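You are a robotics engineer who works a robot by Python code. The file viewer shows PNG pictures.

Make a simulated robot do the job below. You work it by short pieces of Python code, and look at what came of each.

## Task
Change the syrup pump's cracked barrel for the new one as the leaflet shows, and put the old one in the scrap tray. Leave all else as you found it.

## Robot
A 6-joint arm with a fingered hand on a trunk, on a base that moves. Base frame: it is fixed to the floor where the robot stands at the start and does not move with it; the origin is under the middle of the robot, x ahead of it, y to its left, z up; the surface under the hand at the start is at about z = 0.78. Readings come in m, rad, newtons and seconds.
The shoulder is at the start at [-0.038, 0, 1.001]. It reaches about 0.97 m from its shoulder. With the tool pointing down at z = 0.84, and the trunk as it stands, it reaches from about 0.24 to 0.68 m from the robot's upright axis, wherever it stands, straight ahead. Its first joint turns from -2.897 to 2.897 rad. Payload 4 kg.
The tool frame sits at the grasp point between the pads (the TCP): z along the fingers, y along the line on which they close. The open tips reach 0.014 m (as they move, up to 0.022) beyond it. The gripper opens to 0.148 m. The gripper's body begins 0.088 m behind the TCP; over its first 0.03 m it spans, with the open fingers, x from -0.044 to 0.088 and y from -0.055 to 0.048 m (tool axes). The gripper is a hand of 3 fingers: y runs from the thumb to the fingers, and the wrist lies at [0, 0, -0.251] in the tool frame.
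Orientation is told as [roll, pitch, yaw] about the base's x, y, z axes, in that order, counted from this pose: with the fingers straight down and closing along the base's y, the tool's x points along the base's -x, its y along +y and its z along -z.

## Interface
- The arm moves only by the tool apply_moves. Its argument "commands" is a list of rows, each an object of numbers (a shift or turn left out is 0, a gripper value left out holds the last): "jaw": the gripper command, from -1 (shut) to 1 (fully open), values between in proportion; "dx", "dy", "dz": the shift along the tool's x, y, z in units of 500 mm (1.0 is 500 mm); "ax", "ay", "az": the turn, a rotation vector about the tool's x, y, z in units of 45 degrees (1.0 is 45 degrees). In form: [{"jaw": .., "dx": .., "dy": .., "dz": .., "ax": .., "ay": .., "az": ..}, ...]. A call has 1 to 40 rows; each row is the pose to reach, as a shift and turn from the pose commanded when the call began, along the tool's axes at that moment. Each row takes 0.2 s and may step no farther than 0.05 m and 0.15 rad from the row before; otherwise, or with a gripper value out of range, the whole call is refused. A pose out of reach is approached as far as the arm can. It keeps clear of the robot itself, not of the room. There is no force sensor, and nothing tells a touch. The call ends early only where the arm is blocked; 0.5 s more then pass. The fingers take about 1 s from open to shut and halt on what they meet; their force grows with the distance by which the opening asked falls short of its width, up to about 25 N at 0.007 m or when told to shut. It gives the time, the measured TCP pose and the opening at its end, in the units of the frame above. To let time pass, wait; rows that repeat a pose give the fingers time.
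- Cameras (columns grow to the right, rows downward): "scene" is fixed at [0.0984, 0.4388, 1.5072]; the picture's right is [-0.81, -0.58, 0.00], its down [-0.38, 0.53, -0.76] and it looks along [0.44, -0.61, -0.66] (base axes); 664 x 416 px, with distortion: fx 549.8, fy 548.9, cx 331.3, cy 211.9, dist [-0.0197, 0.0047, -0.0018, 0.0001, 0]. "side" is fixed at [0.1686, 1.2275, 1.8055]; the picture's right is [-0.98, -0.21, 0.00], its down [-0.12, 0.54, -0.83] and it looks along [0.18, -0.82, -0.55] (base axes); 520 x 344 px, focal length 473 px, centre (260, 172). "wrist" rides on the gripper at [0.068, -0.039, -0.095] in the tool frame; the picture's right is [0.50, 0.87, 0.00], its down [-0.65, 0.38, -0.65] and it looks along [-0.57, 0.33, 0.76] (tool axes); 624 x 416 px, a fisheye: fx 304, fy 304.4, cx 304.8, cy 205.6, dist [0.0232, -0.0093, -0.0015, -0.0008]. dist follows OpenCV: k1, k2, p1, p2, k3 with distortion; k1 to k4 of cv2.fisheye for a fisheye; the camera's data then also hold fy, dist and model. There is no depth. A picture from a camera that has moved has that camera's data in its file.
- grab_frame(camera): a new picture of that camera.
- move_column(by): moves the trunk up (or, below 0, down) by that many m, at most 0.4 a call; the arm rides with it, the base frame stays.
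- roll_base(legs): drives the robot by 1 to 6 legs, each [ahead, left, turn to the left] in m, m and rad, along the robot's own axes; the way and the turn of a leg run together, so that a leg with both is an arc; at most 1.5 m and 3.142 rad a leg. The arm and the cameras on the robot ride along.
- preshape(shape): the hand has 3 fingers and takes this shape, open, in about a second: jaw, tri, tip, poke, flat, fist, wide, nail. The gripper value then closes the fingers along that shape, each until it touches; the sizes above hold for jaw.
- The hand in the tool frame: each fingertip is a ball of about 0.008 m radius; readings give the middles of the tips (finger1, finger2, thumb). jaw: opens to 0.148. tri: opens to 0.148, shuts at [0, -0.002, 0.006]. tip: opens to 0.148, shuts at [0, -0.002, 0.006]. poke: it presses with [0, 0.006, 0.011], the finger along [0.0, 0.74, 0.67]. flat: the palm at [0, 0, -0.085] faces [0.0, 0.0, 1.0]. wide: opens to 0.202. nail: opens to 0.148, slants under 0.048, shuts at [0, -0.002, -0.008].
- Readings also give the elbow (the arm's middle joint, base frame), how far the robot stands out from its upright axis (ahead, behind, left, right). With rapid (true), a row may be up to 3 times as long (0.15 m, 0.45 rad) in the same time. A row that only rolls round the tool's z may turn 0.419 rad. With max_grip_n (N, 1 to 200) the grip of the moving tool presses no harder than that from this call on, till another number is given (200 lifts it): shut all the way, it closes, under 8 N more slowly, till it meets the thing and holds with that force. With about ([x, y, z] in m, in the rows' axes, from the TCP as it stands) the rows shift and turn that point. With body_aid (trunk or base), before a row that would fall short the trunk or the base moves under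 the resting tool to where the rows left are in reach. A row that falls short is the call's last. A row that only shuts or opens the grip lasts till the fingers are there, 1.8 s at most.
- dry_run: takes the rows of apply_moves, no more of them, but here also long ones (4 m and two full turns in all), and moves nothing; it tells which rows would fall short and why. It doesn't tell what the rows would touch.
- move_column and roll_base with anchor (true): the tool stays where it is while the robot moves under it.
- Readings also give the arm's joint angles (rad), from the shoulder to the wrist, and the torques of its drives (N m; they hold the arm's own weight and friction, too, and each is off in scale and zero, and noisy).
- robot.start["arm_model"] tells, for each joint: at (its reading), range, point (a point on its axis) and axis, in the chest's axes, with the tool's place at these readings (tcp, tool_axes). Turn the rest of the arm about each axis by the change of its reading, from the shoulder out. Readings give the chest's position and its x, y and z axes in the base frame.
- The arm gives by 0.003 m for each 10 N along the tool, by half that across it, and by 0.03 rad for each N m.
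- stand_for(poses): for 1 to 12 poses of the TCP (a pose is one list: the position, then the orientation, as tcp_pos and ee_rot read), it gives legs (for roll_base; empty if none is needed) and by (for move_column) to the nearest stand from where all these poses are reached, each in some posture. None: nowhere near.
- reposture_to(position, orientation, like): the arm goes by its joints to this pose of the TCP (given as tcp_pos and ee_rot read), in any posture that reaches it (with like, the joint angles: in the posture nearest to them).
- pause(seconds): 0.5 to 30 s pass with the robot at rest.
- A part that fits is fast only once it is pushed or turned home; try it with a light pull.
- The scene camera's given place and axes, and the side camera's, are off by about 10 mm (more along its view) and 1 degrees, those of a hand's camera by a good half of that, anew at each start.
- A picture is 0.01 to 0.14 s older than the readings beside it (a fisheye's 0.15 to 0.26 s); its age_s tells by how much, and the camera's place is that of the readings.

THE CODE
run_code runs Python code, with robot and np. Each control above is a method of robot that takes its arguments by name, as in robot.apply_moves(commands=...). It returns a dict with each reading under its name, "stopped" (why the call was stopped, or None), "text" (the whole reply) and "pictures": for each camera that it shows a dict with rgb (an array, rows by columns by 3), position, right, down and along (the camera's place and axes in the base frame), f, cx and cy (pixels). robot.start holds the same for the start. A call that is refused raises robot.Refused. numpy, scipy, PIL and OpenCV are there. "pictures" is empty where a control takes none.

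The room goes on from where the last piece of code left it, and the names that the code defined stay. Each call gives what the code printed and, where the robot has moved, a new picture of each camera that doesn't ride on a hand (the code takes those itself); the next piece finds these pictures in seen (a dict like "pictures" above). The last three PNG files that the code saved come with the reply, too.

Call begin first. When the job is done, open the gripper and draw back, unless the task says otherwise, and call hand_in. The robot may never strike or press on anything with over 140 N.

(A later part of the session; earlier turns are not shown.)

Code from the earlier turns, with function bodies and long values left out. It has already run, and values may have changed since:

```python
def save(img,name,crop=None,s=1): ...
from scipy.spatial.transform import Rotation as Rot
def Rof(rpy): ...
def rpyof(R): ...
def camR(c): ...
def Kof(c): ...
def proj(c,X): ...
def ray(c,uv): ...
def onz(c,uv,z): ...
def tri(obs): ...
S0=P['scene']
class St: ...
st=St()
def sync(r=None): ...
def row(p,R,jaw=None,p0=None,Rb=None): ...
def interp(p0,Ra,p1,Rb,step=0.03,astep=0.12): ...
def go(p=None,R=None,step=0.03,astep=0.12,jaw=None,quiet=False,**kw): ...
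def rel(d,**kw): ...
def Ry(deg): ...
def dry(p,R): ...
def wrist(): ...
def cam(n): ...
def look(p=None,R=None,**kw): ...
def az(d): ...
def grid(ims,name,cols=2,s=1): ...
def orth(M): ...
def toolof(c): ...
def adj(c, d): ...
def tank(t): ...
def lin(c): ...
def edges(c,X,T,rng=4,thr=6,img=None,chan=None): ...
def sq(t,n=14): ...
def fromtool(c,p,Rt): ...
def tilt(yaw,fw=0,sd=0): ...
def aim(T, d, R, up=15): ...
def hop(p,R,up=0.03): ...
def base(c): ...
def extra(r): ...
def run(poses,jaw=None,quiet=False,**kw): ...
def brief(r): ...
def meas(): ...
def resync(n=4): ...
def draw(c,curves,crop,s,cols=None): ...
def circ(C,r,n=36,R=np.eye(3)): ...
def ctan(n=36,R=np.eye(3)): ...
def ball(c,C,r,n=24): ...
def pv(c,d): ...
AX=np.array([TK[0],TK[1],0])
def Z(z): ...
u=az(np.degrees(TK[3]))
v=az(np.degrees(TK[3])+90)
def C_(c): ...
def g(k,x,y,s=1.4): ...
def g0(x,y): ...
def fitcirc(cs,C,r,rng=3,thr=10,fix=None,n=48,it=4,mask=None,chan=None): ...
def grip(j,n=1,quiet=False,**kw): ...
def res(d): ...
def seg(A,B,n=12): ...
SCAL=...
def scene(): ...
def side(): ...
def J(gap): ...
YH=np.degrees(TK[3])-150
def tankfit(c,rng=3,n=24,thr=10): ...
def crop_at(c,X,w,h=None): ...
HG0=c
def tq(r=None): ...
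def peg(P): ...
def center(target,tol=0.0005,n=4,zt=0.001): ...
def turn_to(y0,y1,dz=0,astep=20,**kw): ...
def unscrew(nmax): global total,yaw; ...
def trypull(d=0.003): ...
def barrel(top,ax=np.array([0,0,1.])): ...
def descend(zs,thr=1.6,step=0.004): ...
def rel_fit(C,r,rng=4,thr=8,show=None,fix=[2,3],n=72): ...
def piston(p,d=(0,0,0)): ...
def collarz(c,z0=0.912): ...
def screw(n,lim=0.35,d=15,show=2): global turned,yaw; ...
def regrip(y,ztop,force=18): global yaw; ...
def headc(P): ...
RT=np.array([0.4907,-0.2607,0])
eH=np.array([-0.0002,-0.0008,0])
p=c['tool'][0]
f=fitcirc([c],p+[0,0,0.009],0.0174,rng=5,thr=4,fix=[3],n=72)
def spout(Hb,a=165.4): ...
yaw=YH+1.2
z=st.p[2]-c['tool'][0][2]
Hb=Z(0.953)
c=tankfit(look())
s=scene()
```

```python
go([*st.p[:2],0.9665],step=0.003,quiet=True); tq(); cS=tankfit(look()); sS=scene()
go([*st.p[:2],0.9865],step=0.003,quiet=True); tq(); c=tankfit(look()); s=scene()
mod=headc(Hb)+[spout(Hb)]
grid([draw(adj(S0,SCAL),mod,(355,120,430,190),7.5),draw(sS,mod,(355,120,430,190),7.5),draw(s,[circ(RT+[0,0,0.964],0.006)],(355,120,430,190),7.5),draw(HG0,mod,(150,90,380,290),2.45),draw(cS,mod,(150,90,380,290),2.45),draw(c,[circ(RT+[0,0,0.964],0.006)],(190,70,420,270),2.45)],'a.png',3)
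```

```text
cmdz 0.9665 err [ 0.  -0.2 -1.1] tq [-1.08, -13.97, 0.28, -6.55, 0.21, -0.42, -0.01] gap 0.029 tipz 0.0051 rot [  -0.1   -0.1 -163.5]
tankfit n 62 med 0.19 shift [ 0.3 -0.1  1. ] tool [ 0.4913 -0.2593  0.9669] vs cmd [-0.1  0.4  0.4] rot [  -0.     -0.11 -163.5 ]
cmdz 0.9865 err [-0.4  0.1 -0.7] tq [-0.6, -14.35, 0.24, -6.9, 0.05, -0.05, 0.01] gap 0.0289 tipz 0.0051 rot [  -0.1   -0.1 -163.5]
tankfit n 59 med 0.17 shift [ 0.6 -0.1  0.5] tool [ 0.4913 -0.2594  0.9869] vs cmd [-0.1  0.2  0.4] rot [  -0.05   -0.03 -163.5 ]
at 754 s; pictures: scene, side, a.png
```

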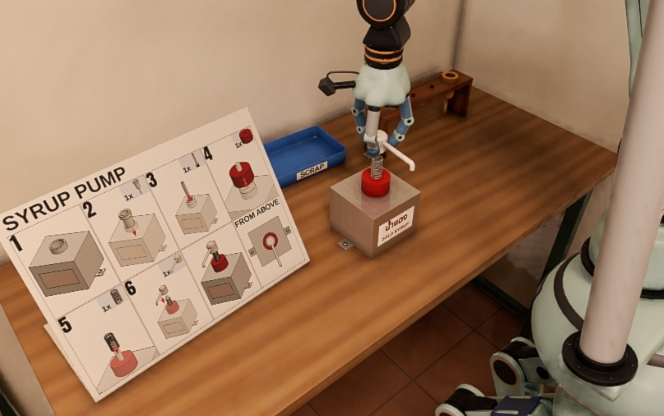

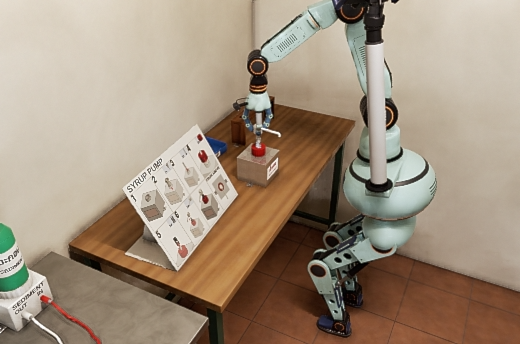

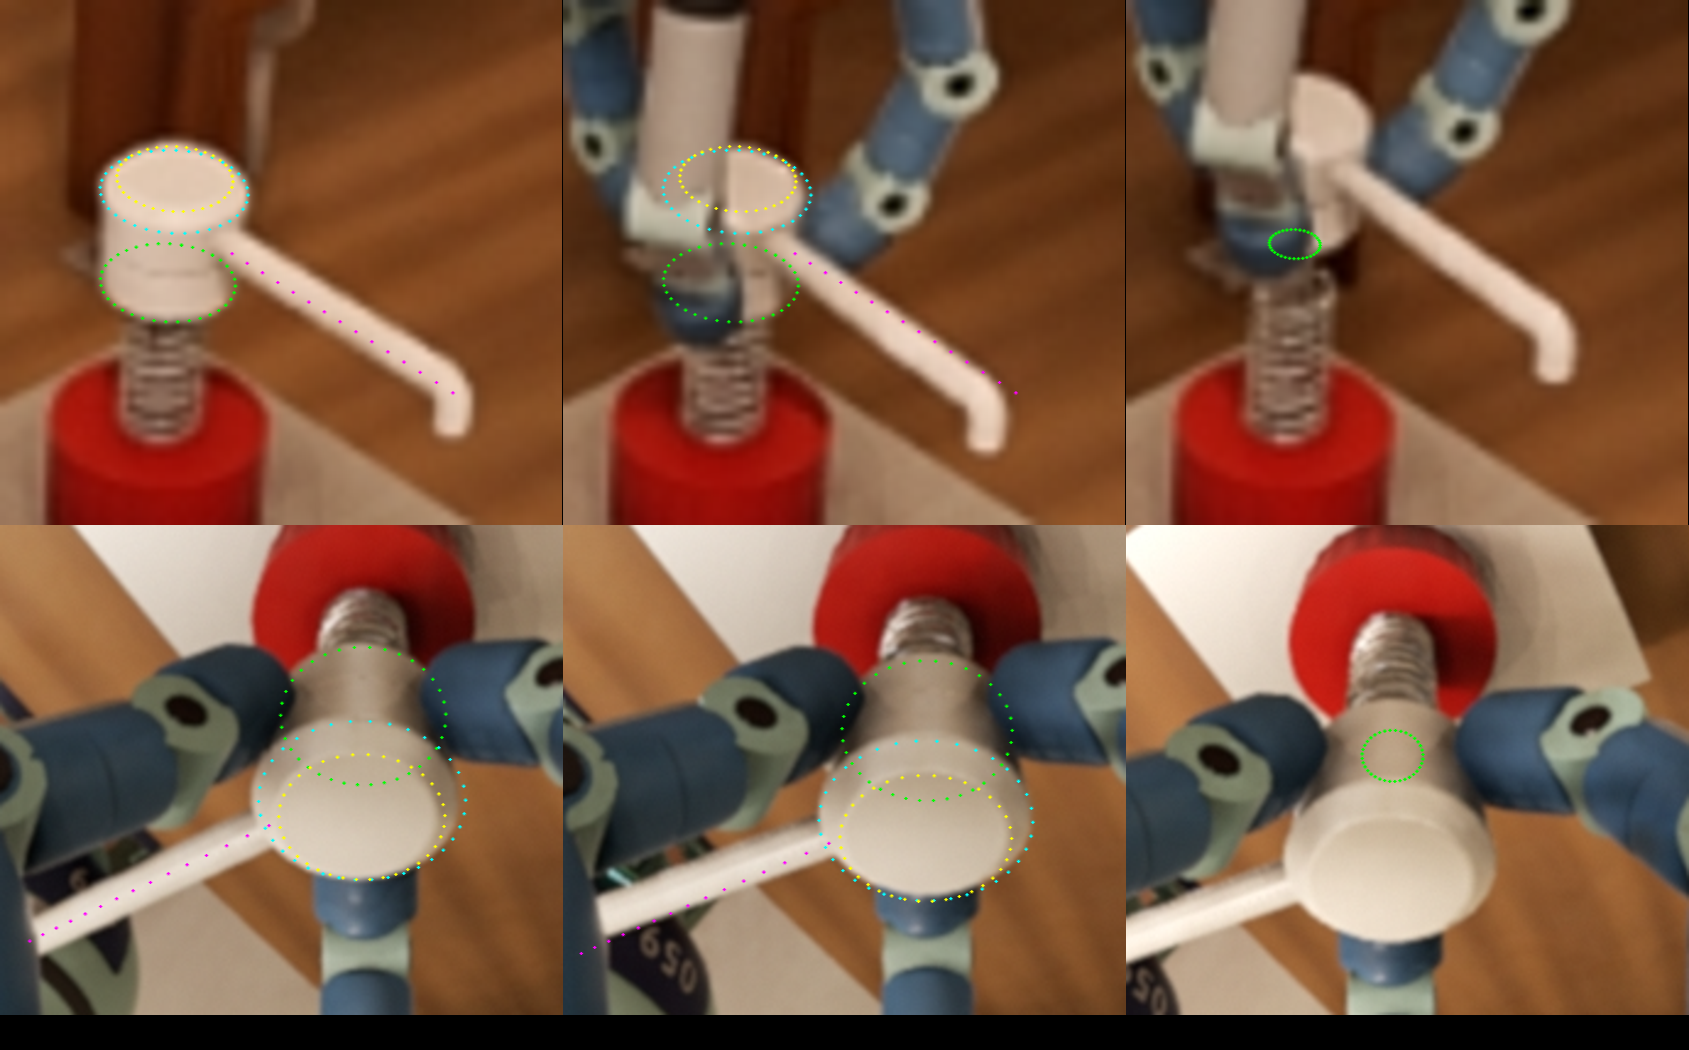

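```python
turn_to(yaw,yaw+4.5,astep=2); yaw+=4.5
go([st.p[0],st.p[1]-0.0005,0.9965],step=0.003,quiet=True); tq(); c=tankfit(look()); s=scene()
Hq=Z(0.983)
grid([draw(s,[spout(Hq)],(355,110,430,190),10),draw(c,[spout(Hq)],(150,60,380,290),3.5)],'a.png',2)
```

```text
cmdz 0.9965 err [ 0.9 -1.8  1.6] tq [-0.79, -13.71, 0.08, -6.91, -0.01, -0.04, 0.05] gap 0.0281 tipz 0.0049 rot [   0.    -0.1 -159.1]
tankfit n 46 med 0.17 shift [-0.4 -0.1 -0.7] tool [ 0.4912 -0.2622  0.9966] vs cmd [-0.1 -2.   0.1] rot [   0.02   -0.13 -159.15]
at 757 s; pictures: scene, side, a.png
```

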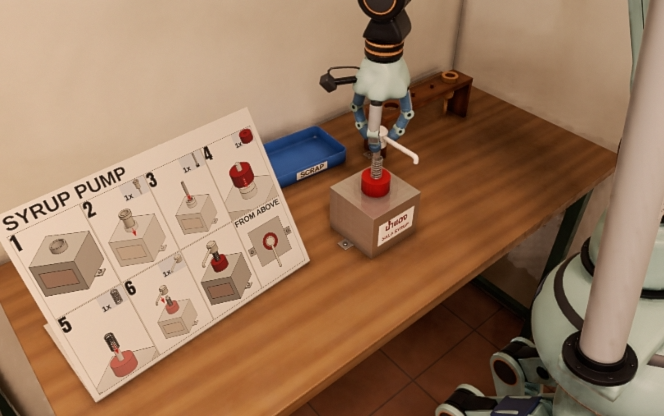

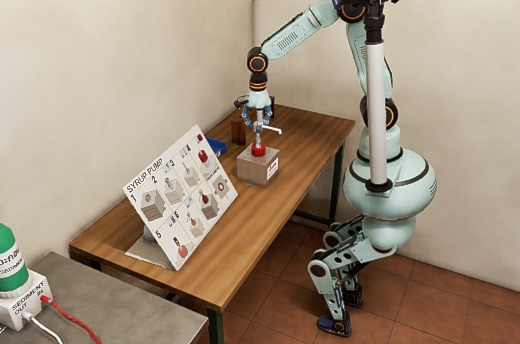

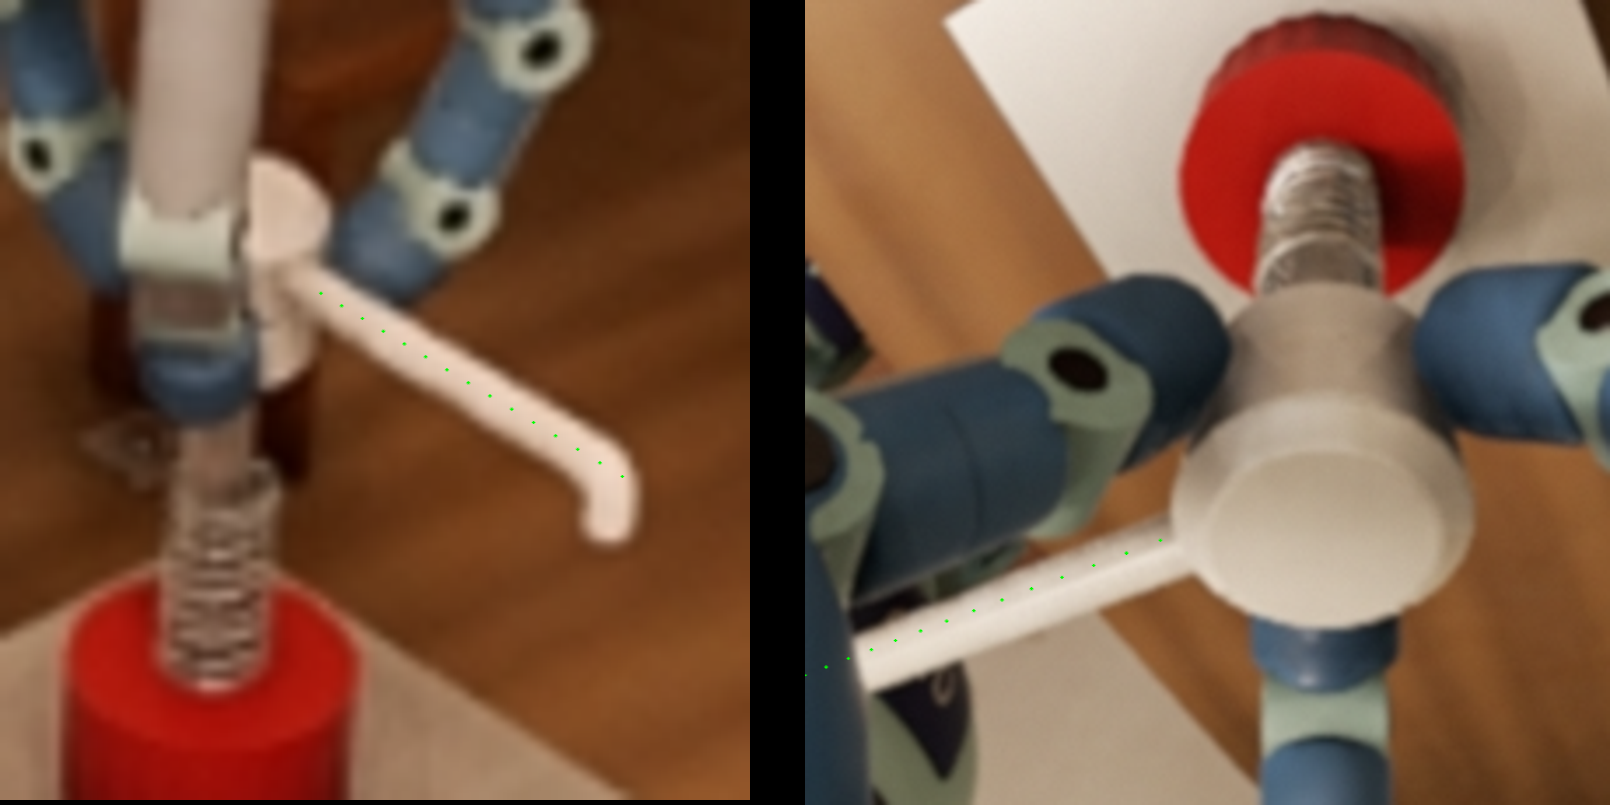

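```python
turn_to(yaw,yaw-0.5); yaw-=0.5
go([st.p[0]-0.0003,st.p[1]+0.0003,0.970],step=0.004,quiet=True); tq()
for z in [0.967,0.964,0.961,0.959]:
    go([*st.p[:2],z],quiet=True); tq()
tankfit(look())
go([*st.p[:2],0.9655],step=0.003,quiet=True); tq()
grip(J(0.042)); grip(J(0.065)); rel([0,0,0.075],step=0.012,quiet=True)
c=tankfit(look()); s=scene()
grid([draw(adj(S0,SCAL),mod,(345,125,430,205),7),draw(s,mod,(345,125,430,205),7),draw(c,mod,(150,30,400,270),2.35)],'a.png',3)
```

```text
cmdz 0.9700 err [0.2 1.2 0.3] tq [-1.22, -13.94, 0.0, -5.98, 0.13, -0.23, 0.03] gap 0.0285 tipz 0.0052 rot [   0.    -0.1 -159.5]
cmdz 0.9670 err [ 0.1 -0.5  0.6] tq [-0.35, -13.67, 0.0, -6.08, 0.13, -0.24, -0.04] gap 0.0285 tipz 0.0052 rot [   0.    -0.1 -159.6]
cmdz 0.9640 err [ 0.  -1.1  2.8] tq [-0.98, -12.29, 0.13, -5.48, 0.08, -0.44, 0.02] gap 0.0285 tipz 0.0052 rot [   0.    -0.1 -159.5]
cmdz 0.9610 err [ 0.5 -0.2  4.4] tq [-0.25, -9.53, -0.01, -3.36, 0.17, -0.28, -0.04] gap 0.0291 tipz 0.0052 rot [   0.     0.1 -159.6]
cmdz 0.9590 err [ 0.5 -0.4  5.9] tq [-0.12, -7.18, -0.03, -2.17, 0.11, -0.56, -0.01] gap 0.0292 tipz 0.0052 rot [   0.     0.1 -159.6]
tankfit n 66 med 0.22 shift [-0.4  0.3  0.8] tool [ 0.4911 -0.2598  0.9656] vs cmd [0.  0.1 6.6] rot [   0.      0.13 -159.64]
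cmdz 0.9655 err [0.5 0.3 0.4] tq [-0.83, -13.23, 0.02, -6.37, 0.28, -0.55, -0.04] gap 0.0292 tipz 0.0052 rot [   0.1   -0.1 -159.6]
jaw -0.43243243243243235 gap 0.0435 [[0.0243, 0.0147, 0.0071], [-0.0256, 0.0139, 0.0061], [0.0005, -0.0293, 0.0052]] [0.493, -0.2591, 0.9651]
jaw -0.1216216216216216 gap 0.0648 [[0.0349, 0.0204, 0.0058], [-0.0349, 0.0201, 0.0066], [0.0, -0.0399, 0.0059]] [0.493, -0.2591, 0.9651]
tankfit n 78 med 0.17 shift [-1.   0.4 -0.3] tool [ 0.4909 -0.259   1.0418] vs cmd [-0.2  0.9  1.3] rot [   0.02   -0.12 -159.68]
at 767 s; pictures: scene, side, a.png
```

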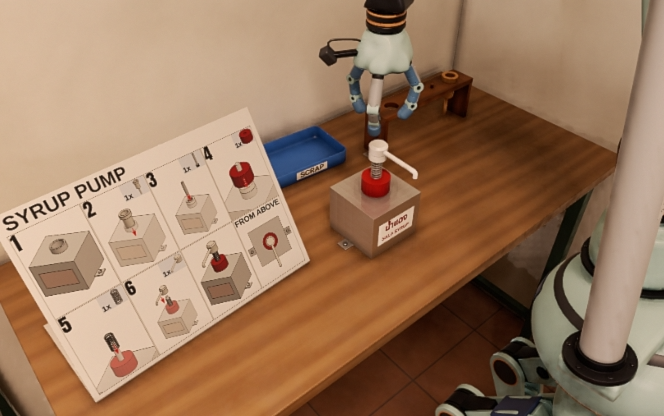

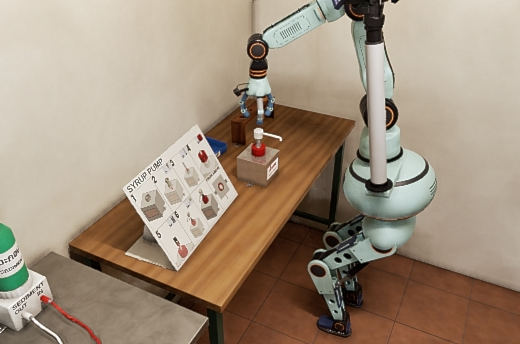

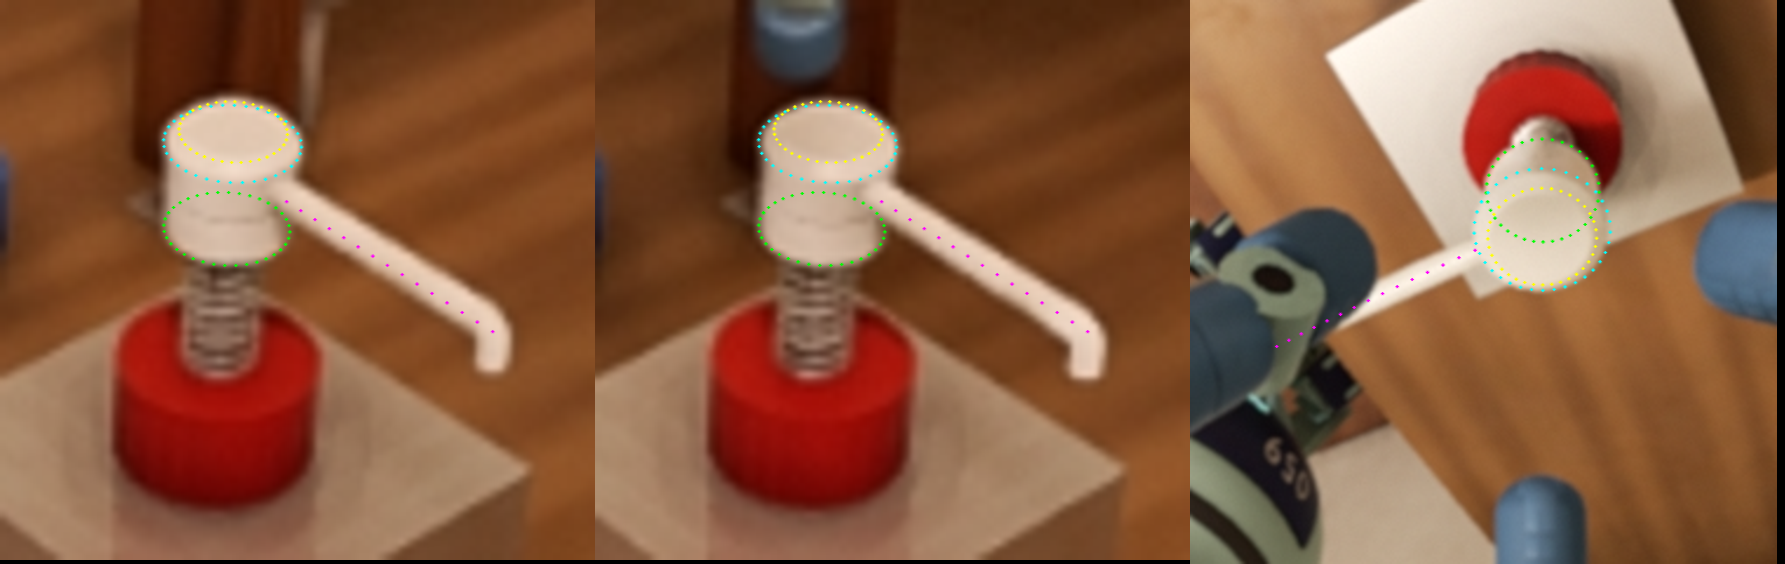

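```python
rel([0,0,0.02],quiet=True); go([0.55,-0.36,1.06],Ry(-100),quiet=True); go([0.68,-0.36,0.99],Ry(-44.6),jaw=0.4,quiet=True)
c=C_(look()); brief(st.r)
def W(d,l,z): return d*u+l*v+np.array([0,0,z])
def rect(d0,d1,l0,l1,z,n=10): return np.vstack([seg(W(*a,z),W(*b,z),n)[0] for a,b in [((d0,l0),(d0,l1)),((d0,l1),(d1,l1)),((d1,l1),(d1,l0)),((d1,l0),(d0,l0))]])
TRV=c
print('tank',AX@u,AX@v,'rack FL',np.array([0.5976,-0.4749,0])@u,np.array([0.5976,-0.4749,0])@v,'leaf',np.array([0.5341,-0.1142,0])@u,np.array([0.5341,-0.1142,0])@v)
s=scene()
grid([draw(c,[rect(0.73,0.84,-0.26,-0.08,0.808)],(100,0,520,260),2.4),draw(s,[rect(0.73,0.84,-0.26,-0.08,0.808)],(240,100,370,200),6.2)],'a.png',2)
```

```text
t 772.4 tcp [0.6789, -0.3585, 0.9891] err mm [-1.1  1.5 -0.9] rot [  0.2   0.2 -45.1] gap 0.1013 stop None
tank 0.5403161986826391 -0.12875252250656086 rack FL 0.6980807065017209 -0.3087702984583495 leaf 0.5456343109067103 0.024241467805381087
at 772 s; pictures: scene, side
```

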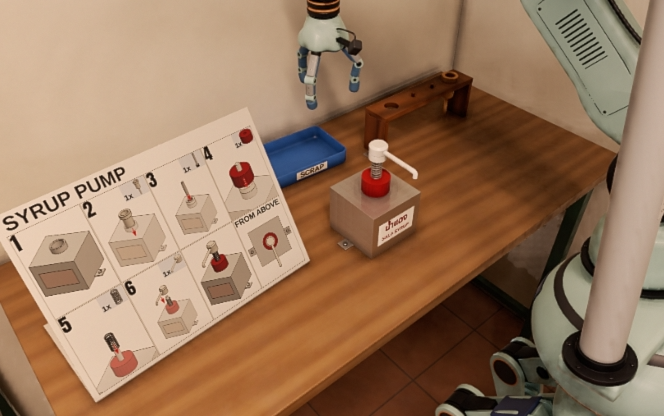

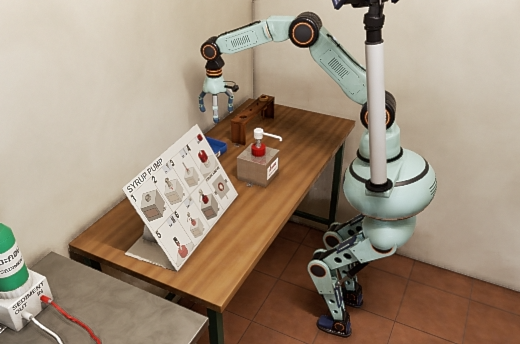

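```python
grid([draw(c,[rect(0.73,0.84,-0.26,-0.08,0.808)],(100,0,520,260),3),draw(s,[rect(0.73,0.84,-0.26,-0.08,0.808)],(240,100,370,200),7.8)],'a.png',1)
```

```text
at 772 s; pictures: a.png
```

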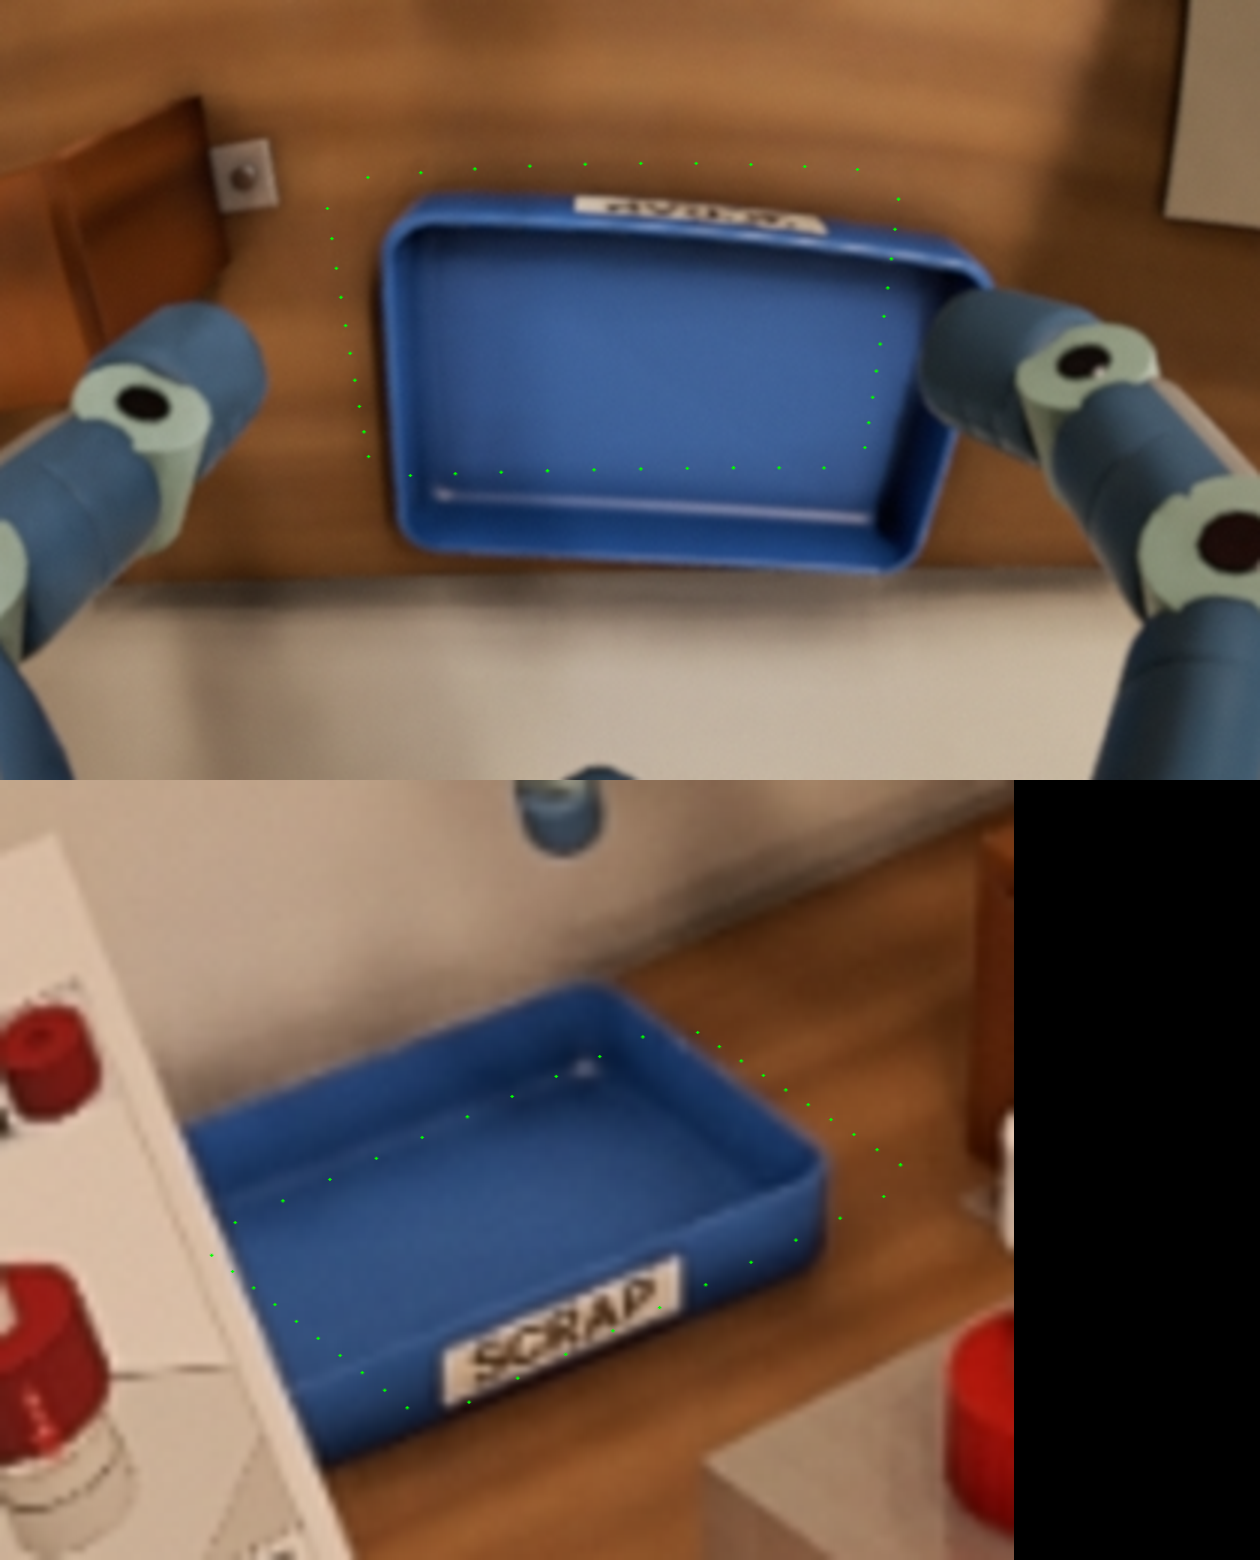

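```python
def wq(x,y): return (c,((x+0.5)/3-0.5+100,(y+0.5)/3-0.5))
def sq_(x,y): return (s,((x+0.5)/7.8-0.5+240,(y-780+0.5)/7.8-0.5+100))
def dl(X): return np.array([X@u,X@v,X[2]]).round(3)
a=tri([wq(392,228),sq_(824,1168)]);b=tri([wq(408,541),sq_(590,981)]);print(dl(a[0]),a[1],dl(b[0]),b[1])
print('floor',dl(tri([wq(441,494),sq_(585,1069)])[0]))
zr=0.813
for q in [(392,228),(408,541),(908,567),(990,280),(700,228),(660,565)]: print(q,dl(onz(c,wq(*q)[1],zr)))
print('table back edge',dl(onz(c,wq(250,580)[1],0.78)),'leaflet foot',dl(onz(c,wq(1165,216)[1],0.78)))
```

```text
[ 0.747 -0.238  0.812] [[0.5, 0.4], [0.3, 0.0]] [ 0.868 -0.249  0.813] [[0.7, 0.9], [0.5, 0.2]]
floor [ 0.861 -0.239  0.788]
(392, 228) [ 0.746 -0.239  0.813]
(408, 541) [ 0.866 -0.249  0.813]
(908, 567) [ 0.883 -0.055  0.813]
(990, 280) [ 0.763 -0.046  0.813]
(700, 228) [ 0.75  -0.144  0.813]
(660, 565) [ 0.88  -0.154  0.813]
table back edge [ 0.908 -0.336  0.78 ] leaflet foot [0.74  0.039 0.78 ]
at 772 s; pictures: none, as the robot has not moved
```

```python
print(st.p, rpyof(st.R))
```

```text
[ 0.68 -0.36  0.99] [ 0.      0.     -0.7784]
at 772 s; pictures: none, as the robot has not moved
```

```python
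s=scene(); d=side(); c=C_(look())
tray=[W(0.746,-0.239,.813),W(0.866,-0.249,.813),W(0.883,-0.055,.813),W(0.763,-0.046,.813)]
def poly(P,n=25): 
    P=list(P)+[P[0]]
    return np.vstack([np.linspace(P[i],P[i+1],n) for i in range(len(P)-1)])
save(draw(s,[poly(tray)],(0,0,664,416),2),'a.png')
save(draw(d,[poly(tray)],(0,0,520,344),2.5),'b.png')
save(draw(c,[poly(tray)],(0,0,624,416),2),'c.png')
print(st.r['text'])
```

```text
time: 772.9
tcp_pos: [0.6788, -0.3585, 0.9891]
ee_rot: [0.003, 0.003, -0.787]
finger_gap: 0.1013
shape: tri
fingertips: [[0.0505, 0.0296, 0.0066], [-0.0522, 0.0296, 0.0073], [0.0001, -0.0585, 0.0061]]
joint angles: [-0.185, 0.548, 0.0, 1.243, -0.03, 1.187, -0.838]
joint torques: [-0.54, -22.22, 0.09, -7.18, 0.01, 0.03, -0.03]
elbow: [0.3414, -0.3434, 1.3348]
trunk travel left (down, up): [-0.229, 0.088]
robot x, y, heading: [0.1029, -0.3247, -0.246]
stands out: [0.646, 0.301, 0.361, 0.26]
chest position: [0.0437, -0.3084, 1.0817]
chest axes: [[0.956, -0.2413, -0.1667], [0.2448, 0.9696, 0.0], [0.1617, -0.0408, 0.986]]
at 773 s; pictures: scene, side, a.png, b.png, c.png
```

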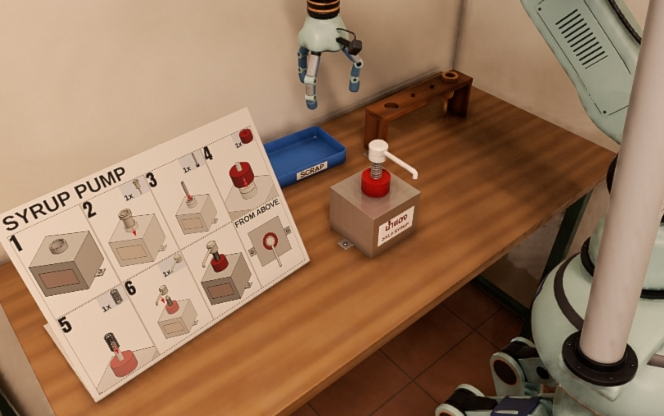

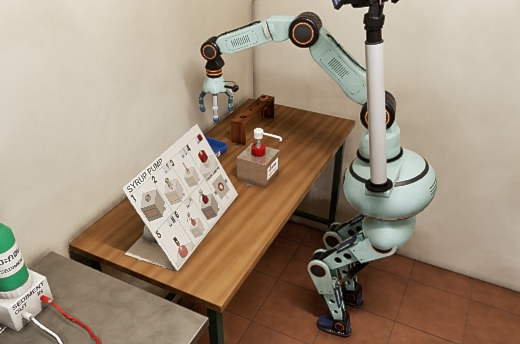

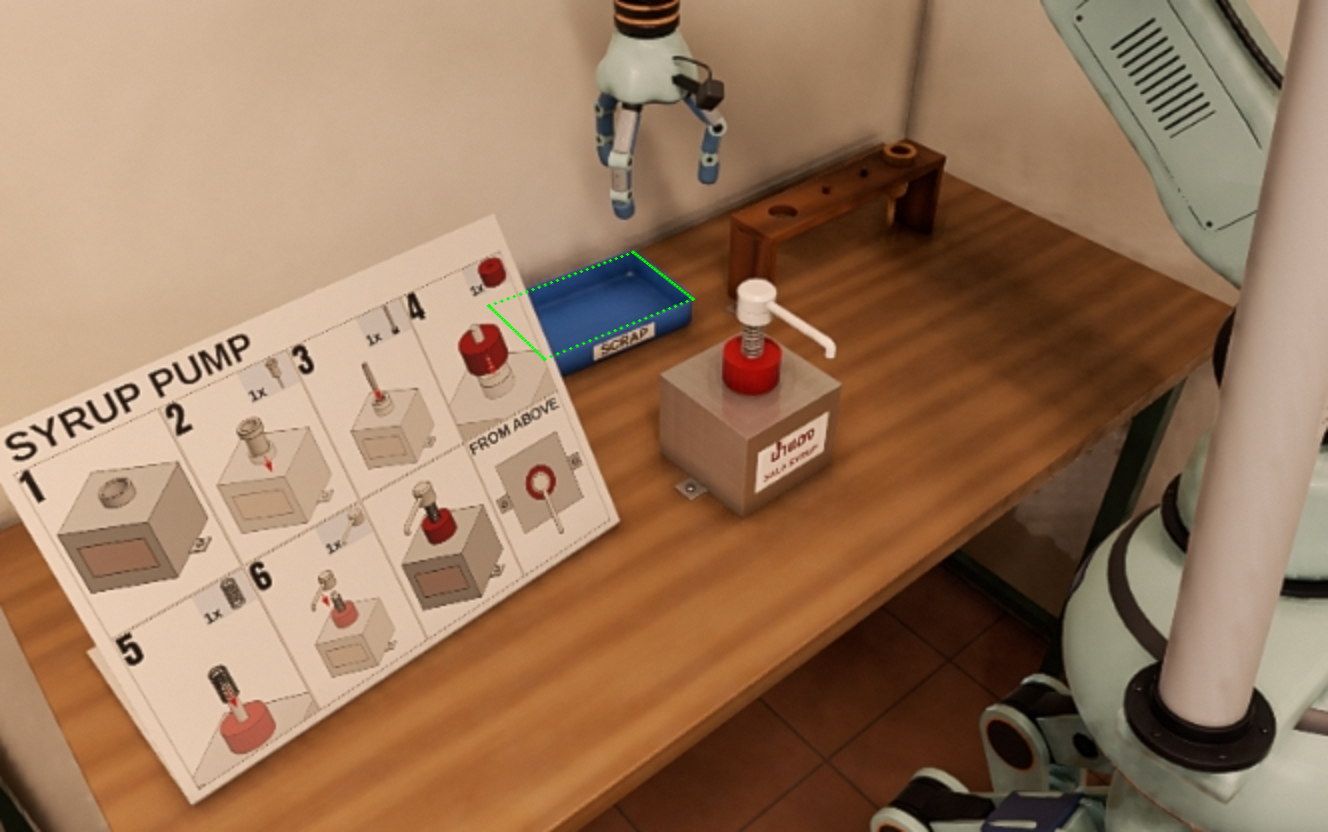

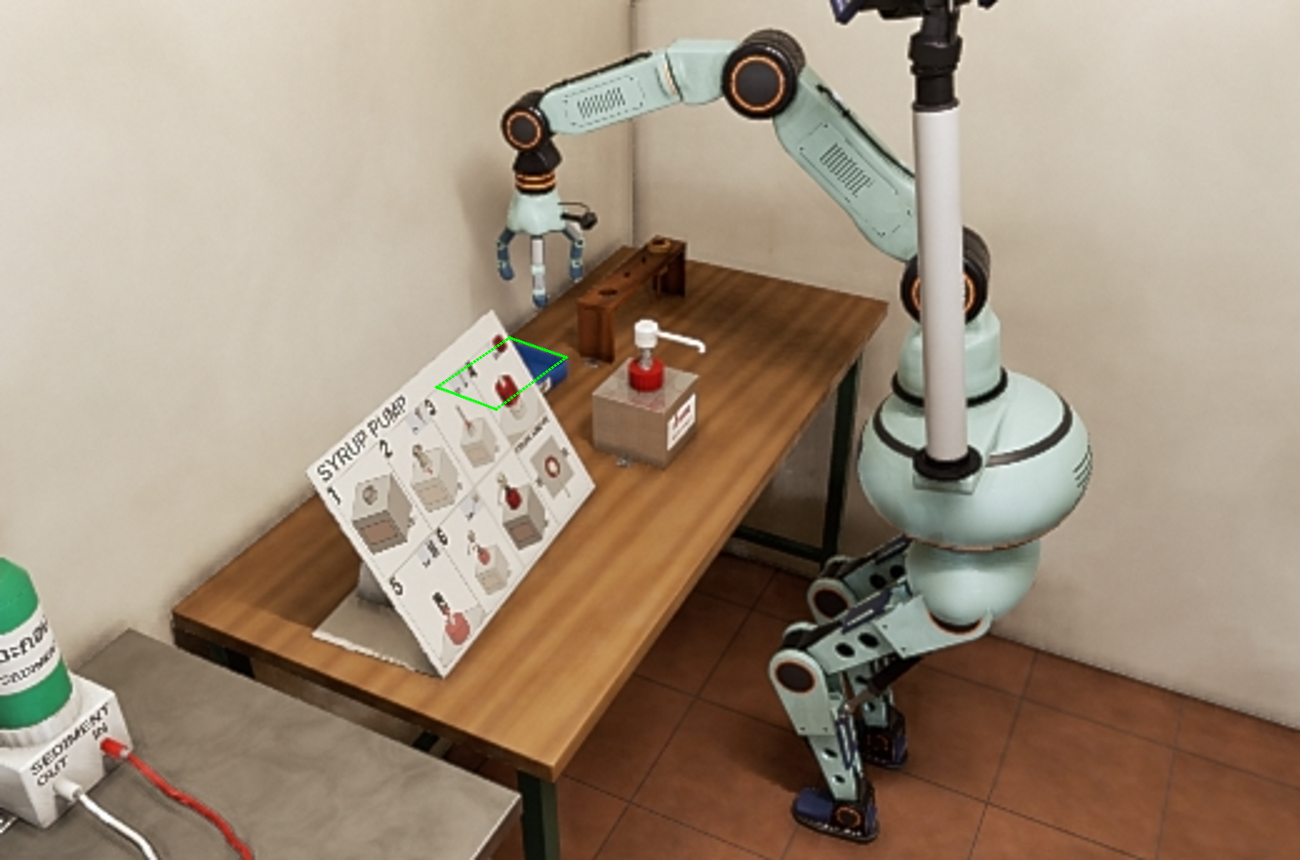

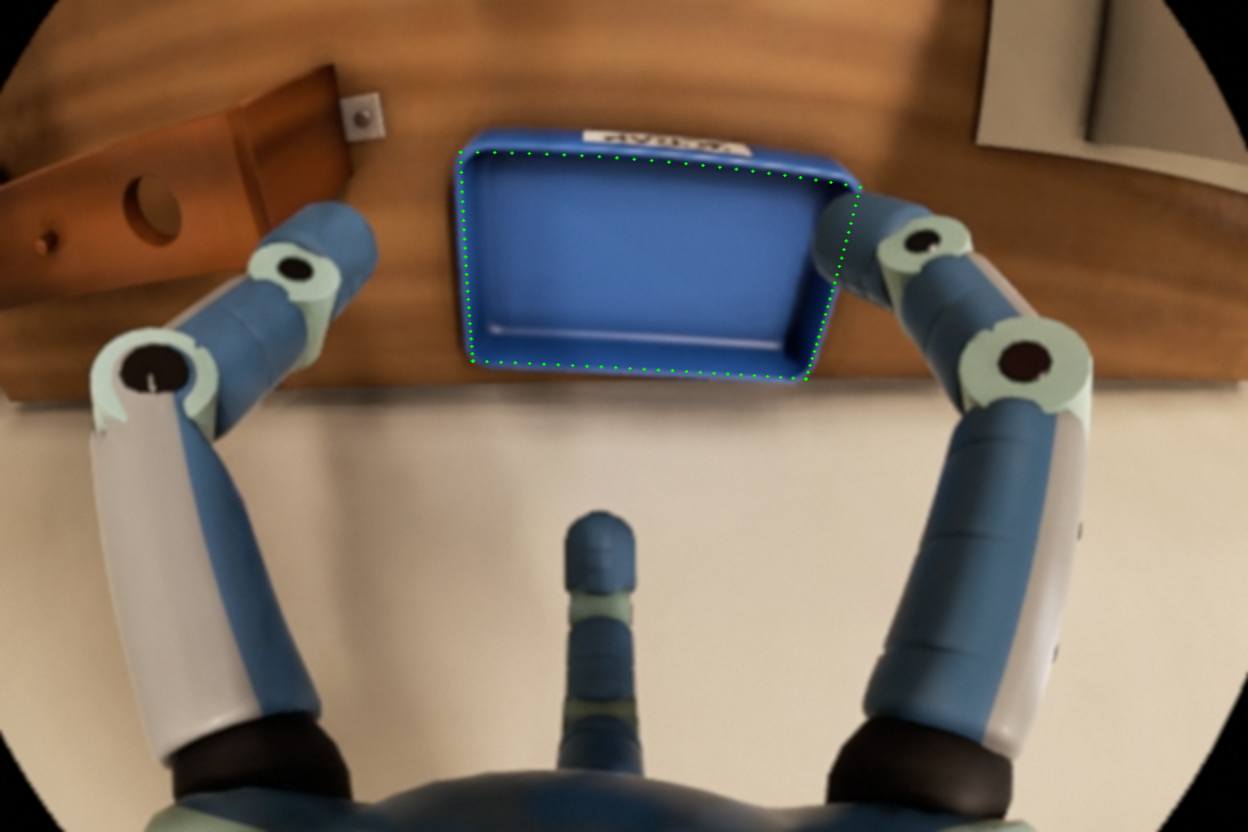

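```python
AM=robot.start['arm_model']
from scipy.optimize import least_squares
def fk2(q,r=None):
    r=r or st.r
    Cp=np.array(r['chest position']); Ca=np.array(r['chest axes']).T
    Rm=np.eye(3); t=np.zeros(3); pts=[]
    for i in range(7):
        a=np.array(AM['axis'][i],float); p=np.array(AM['point'][i],float)
        pts.append(Cp+Ca@(Rm@p+t))
        if np.linalg.norm(a)<0.5: continue
        Ri=Rot.from_rotvec(a/np.linalg.norm(a)*(q[i]-AM['at'][i])).as_matrix()
        t=t+Rm@(p-Ri@p); Rm=Rm@Ri
    return Cp+Ca@(Rm@np.array(AM['tcp'])+t), Ca@Rm@np.array(AM['tool_axes']).T, np.array(pts)
q0=np.array(st.r['joint angles']); p_,R_,pts=fk2(q0); print(p_,rpyof(R_),pts.round(3))
def ik2(p,R,q0):
    idx=[0,1,3,4,5,6]
    def f(x):
        q=np.zeros(7); q[idx]=x; pp,RR,_=fk2(q)
        return np.r_[pp-p,0.3*Rot.from_matrix(RR@R.T).as_rotvec()]
    o=least_squares(f,np.array(q0)[idx]); q=np.zeros(7); q[idx]=o.x; return q,np.linalg.norm(o.fun)
def boxd(P,d0,d1,l0,l1,z0,z1):
    Q=np.c_[P@u,P@v,P[:,2]]; lo=np.array([d0,l0,z0]); hi=np.array([d1,l1,z1])
    return np.linalg.norm(np.maximum(0,np.maximum(lo-Q,Q-hi)),axis=1)
RIM=poly(tray,60)
def handpts(p,R,gap=0.06):
    S=[]
    rt=gap/2+0.008
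    for a in (30,150,270):
        e=np.array([np.cos(np.radians(a)),np.sin(np.radians(a)),0])
        ch=[(rt,0.006),(rt+0.010,-0.018),(rt+0.018,-0.04),(0.036,-0.09)]
        for i in range(3):
            for s_ in np.linspace(0,1,5):
                r_=ch[i][0]*(1-s_)+ch[i+1][0]*s_; z_=ch[i][1]*(1-s_)+ch[i+1][1]*s_
                S.append(np.r_[p+R@(e*r_+[0,0,z_]),0.009 if i==0 else 0.012])
    for z_ in (-0.115,-0.125): S.append(np.r_[p+R@[0,0,z_],0.052])
    for z_ in (-0.16,-0.19,-0.22): S.append(np.r_[p+R@[0,0,z_],0.042])
    S.append(np.r_[p+R@[0,0,-0.251],0.06])
    S.append(np.r_[p+R@[0.068,-0.039,-0.105],0.025])
    return np.array(S)
def clear(p,R,q=None,gap=0.06):
    S=handpts(p,R,gap)
    if q is not None:
        pts=fk2(q)[2]
        S=np.vstack([S]+[np.r_[x,0.055] for x in np.linspace(pts[5],pts[4],6)]+[np.r_[x,0.06] for x in np.linspace(pts[4],pts[3],5)])
    P=S[:,:3]; r=S[:,3]
    o=dict(rack=(boxd(P,0.698,0.765,-0.61,-0.309,0.78,0.888)-r).min(),tank=(boxd(P,0.48,0.60,-0.19,-0.069,0.78,0.88)-r).min(),
      head=(boxd(P,0.44,0.57,-0.16,-0.10,0.88,0.985)-r).min(),wall=(0.908-P@u-r).min(),table=(P[:,2]-0.785-r).min(),
      leaf=(boxd(P,0.54,0.75,0.02,0.5,0.78,1.05)-r).min(),rim=(np.linalg.norm(P[:,None]-RIM[None],axis=2).min(1)-r).min()-0.003)
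    return {k:int(round(x*1000)) for k,x in o.items()}
def layR(T,th,psi):
    # tool z tilted by th from straight down toward azimuth T
    return Rot.from_rotvec(-az(T+90)*np.radians(th)).as_matrix()@Ry(psi)
for A_ in (20,30,40,50):
  for th in (58,65):
    for side_ in (90,-150):
        T=-14.6+A_; R=layR(T,th,T+side_); zt=R[:,2]
        mid=W(0.817,-0.135,0); h=0.116*np.sin(np.radians(th))
        tip=mid+az(T)*h/2+[0,0,0.792]; p=tip-0.116*zt
        qi=q0.copy(); qi[6]=np.radians(T+side_)-0.05
        q,e=ik2(p,R,qi)
        print(A_,th,side_,dl(p),dl(tip),q.round(2),round(e,4),clear(p,R,q))
```

```text
[ 0.6788 -0.3592  0.9898] [ 0.0014  0.0027 -0.7862] [[ 0.045 -0.309  0.912]
 [ 0.072 -0.316  1.077]
 [ 0.146 -0.323  1.162]
 [ 0.345 -0.341  1.335]
 [ 0.461 -0.349  1.329]
 [ 0.679 -0.36   1.24 ]
 [ 0.679 -0.36   1.17 ]]
20 58 90 [ 0.771 -0.152  0.853] [ 0.863 -0.118  0.792] [-0.14  0.64  0.    2.06 -0.24 -0.74  3.19] 0.0 {'rack': 63, 'tank': 30, 'head': 5, 'wall': 105, 'table': 40, 'leaf': 130, 'rim': 9}
20 58 -150 [ 0.771 -0.152  0.853] [ 0.863 -0.118  0.792] [-0.14  0.64  0.    2.06 -3.38  0.74 -2.04] 0.0 {'rack': 76, 'tank': 30, 'head': 5, 'wall': 105, 'table': 40, 'leaf': 106, 'rim': 9}
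20 65 90 [ 0.768 -0.153  0.841] [ 0.866 -0.117  0.792] [-0.13  0.73  0.    2.09 -0.23 -0.97  3.16] 0.0 {'rack': 48, 'tank': 2, 'head': 11, 'wall': 111, 'table': 27, 'leaf': 131, 'rim': -3}
20 65 -150 [ 0.768 -0.153  0.841] [ 0.866 -0.117  0.792] [-0.13  0.73  0.    2.09 -3.37  0.97 -2.08] 0.0 {'rack': 71, 'tank': 2, 'head': 11, 'wall': 111, 'table': 27, 'leaf': 111, 'rim': -3}
30 58 90 [ 0.774 -0.16   0.853] [ 0.86  -0.11   0.792] [-0.04  0.65  0.    2.01 -0.61 -0.74  3.34] 0.0 {'rack': 51, 'tank': 42, 'head': 48, 'wall': 103, 'table': 40, 'leaf': 145, 'rim': 9}
30 58 -150 [ 0.774 -0.16   0.853] [ 0.86  -0.11   0.792] [-0.04  0.65  0.    2.01  2.53  0.74 -1.9 ] 0.0 {'rack': 51, 'tank': 42, 'head': 48, 'wall': 103, 'table': 40, 'leaf': 130, 'rim': 9}
30 65 90 [ 0.771 -0.161  0.841] [ 0.863 -0.109  0.792] [-0.02  0.74  0.    2.03 -0.55 -0.96  3.26] 0.0 {'rack': 34, 'tank': 28, 'head': 55, 'wall': 109, 'table': 27, 'leaf': 145, 'rim': -3}
30 65 -150 [ 0.771 -0.161  0.841] [ 0.863 -0.109  0.792] [-0.02  0.74  0.    2.03  2.59  0.96 -1.98] 0.0 {'rack': 42, 'tank': 28, 'head': 55, 'wall': 109, 'table': 27, 'leaf': 137, 'rim': -3}
40 58 90 [ 0.779 -0.167  0.853] [ 0.855 -0.103  0.792] [0.04 0.68 0.   1.92 2.18 0.77 0.36] 0.0 {'rack': 29, 'tank': 63, 'head': 91, 'wall': 100, 'table': 40, 'leaf': 156, 'rim': 9}
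40 58 -150 [ 0.779 -0.167  0.853] [ 0.855 -0.103  0.792] [ 0.04  0.68  0.    1.92  2.18  0.77 -1.73] 0.0 {'rack': 29, 'tank': 63, 'head': 89, 'wall': 100, 'table': 40, 'leaf': 154, 'rim': 9}
40 65 90 [ 0.777 -0.169  0.841] [ 0.857 -0.101  0.792] [0.07 0.77 0.   1.93 2.26 0.95 0.24] 0.0 {'rack': 16, 'tank': 53, 'head': 93, 'wall': 103, 'table': 27, 'leaf': 156, 'rim': -4}
40 65 -150 [ 0.777 -0.169  0.841] [ 0.857 -0.101  0.792] [ 0.07  0.77  0.    1.93  2.26  0.95 -1.85] 0.0 {'rack': 16, 'tank': 53, 'head': 78, 'wall': 103, 'table': 27, 'leaf': 156, 'rim': -4}
50 58 90 [ 0.785 -0.173  0.853] [ 0.849 -0.097  0.792] [0.1  0.73 0.   1.79 1.86 0.83 0.52] 0.0 {'rack': 12, 'tank': 87, 'head': 123, 'wall': 89, 'table': 40, 'leaf': 166, 'rim': 10}
50 58 -150 [ 0.785 -0.173  0.853] [ 0.849 -0.097  0.792] [ 0.1   0.73  0.    1.79  1.86  0.83 -1.57] 0.0 {'rack': 12, 'tank': 84, 'head': 97, 'wall': 92, 'table': 40, 'leaf': 166, 'rim': 10}
50 65 90 [ 0.783 -0.175  0.841] [ 0.851 -0.095  0.792] [0.13 0.81 0.   1.8  1.96 0.98 0.39] 0.0 {'rack': -10, 'tank': 81, 'head': 122, 'wall': 92, 'table': 27, 'leaf': 167, 'rim': -3}
50 65 -150 [ 0.783 -0.175  0.841] [ 0.851 -0.095  0.792] [ 0.13  0.81  0.    1.8   1.96  0.98 -1.71] 0.0 {'rack': -10, 'tank': 66, 'head': 90, 'wall': 92, 'table': 27, 'leaf': 167, 'rim': -3}
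at 773 s; pictures: none, as the robot has not moved
```

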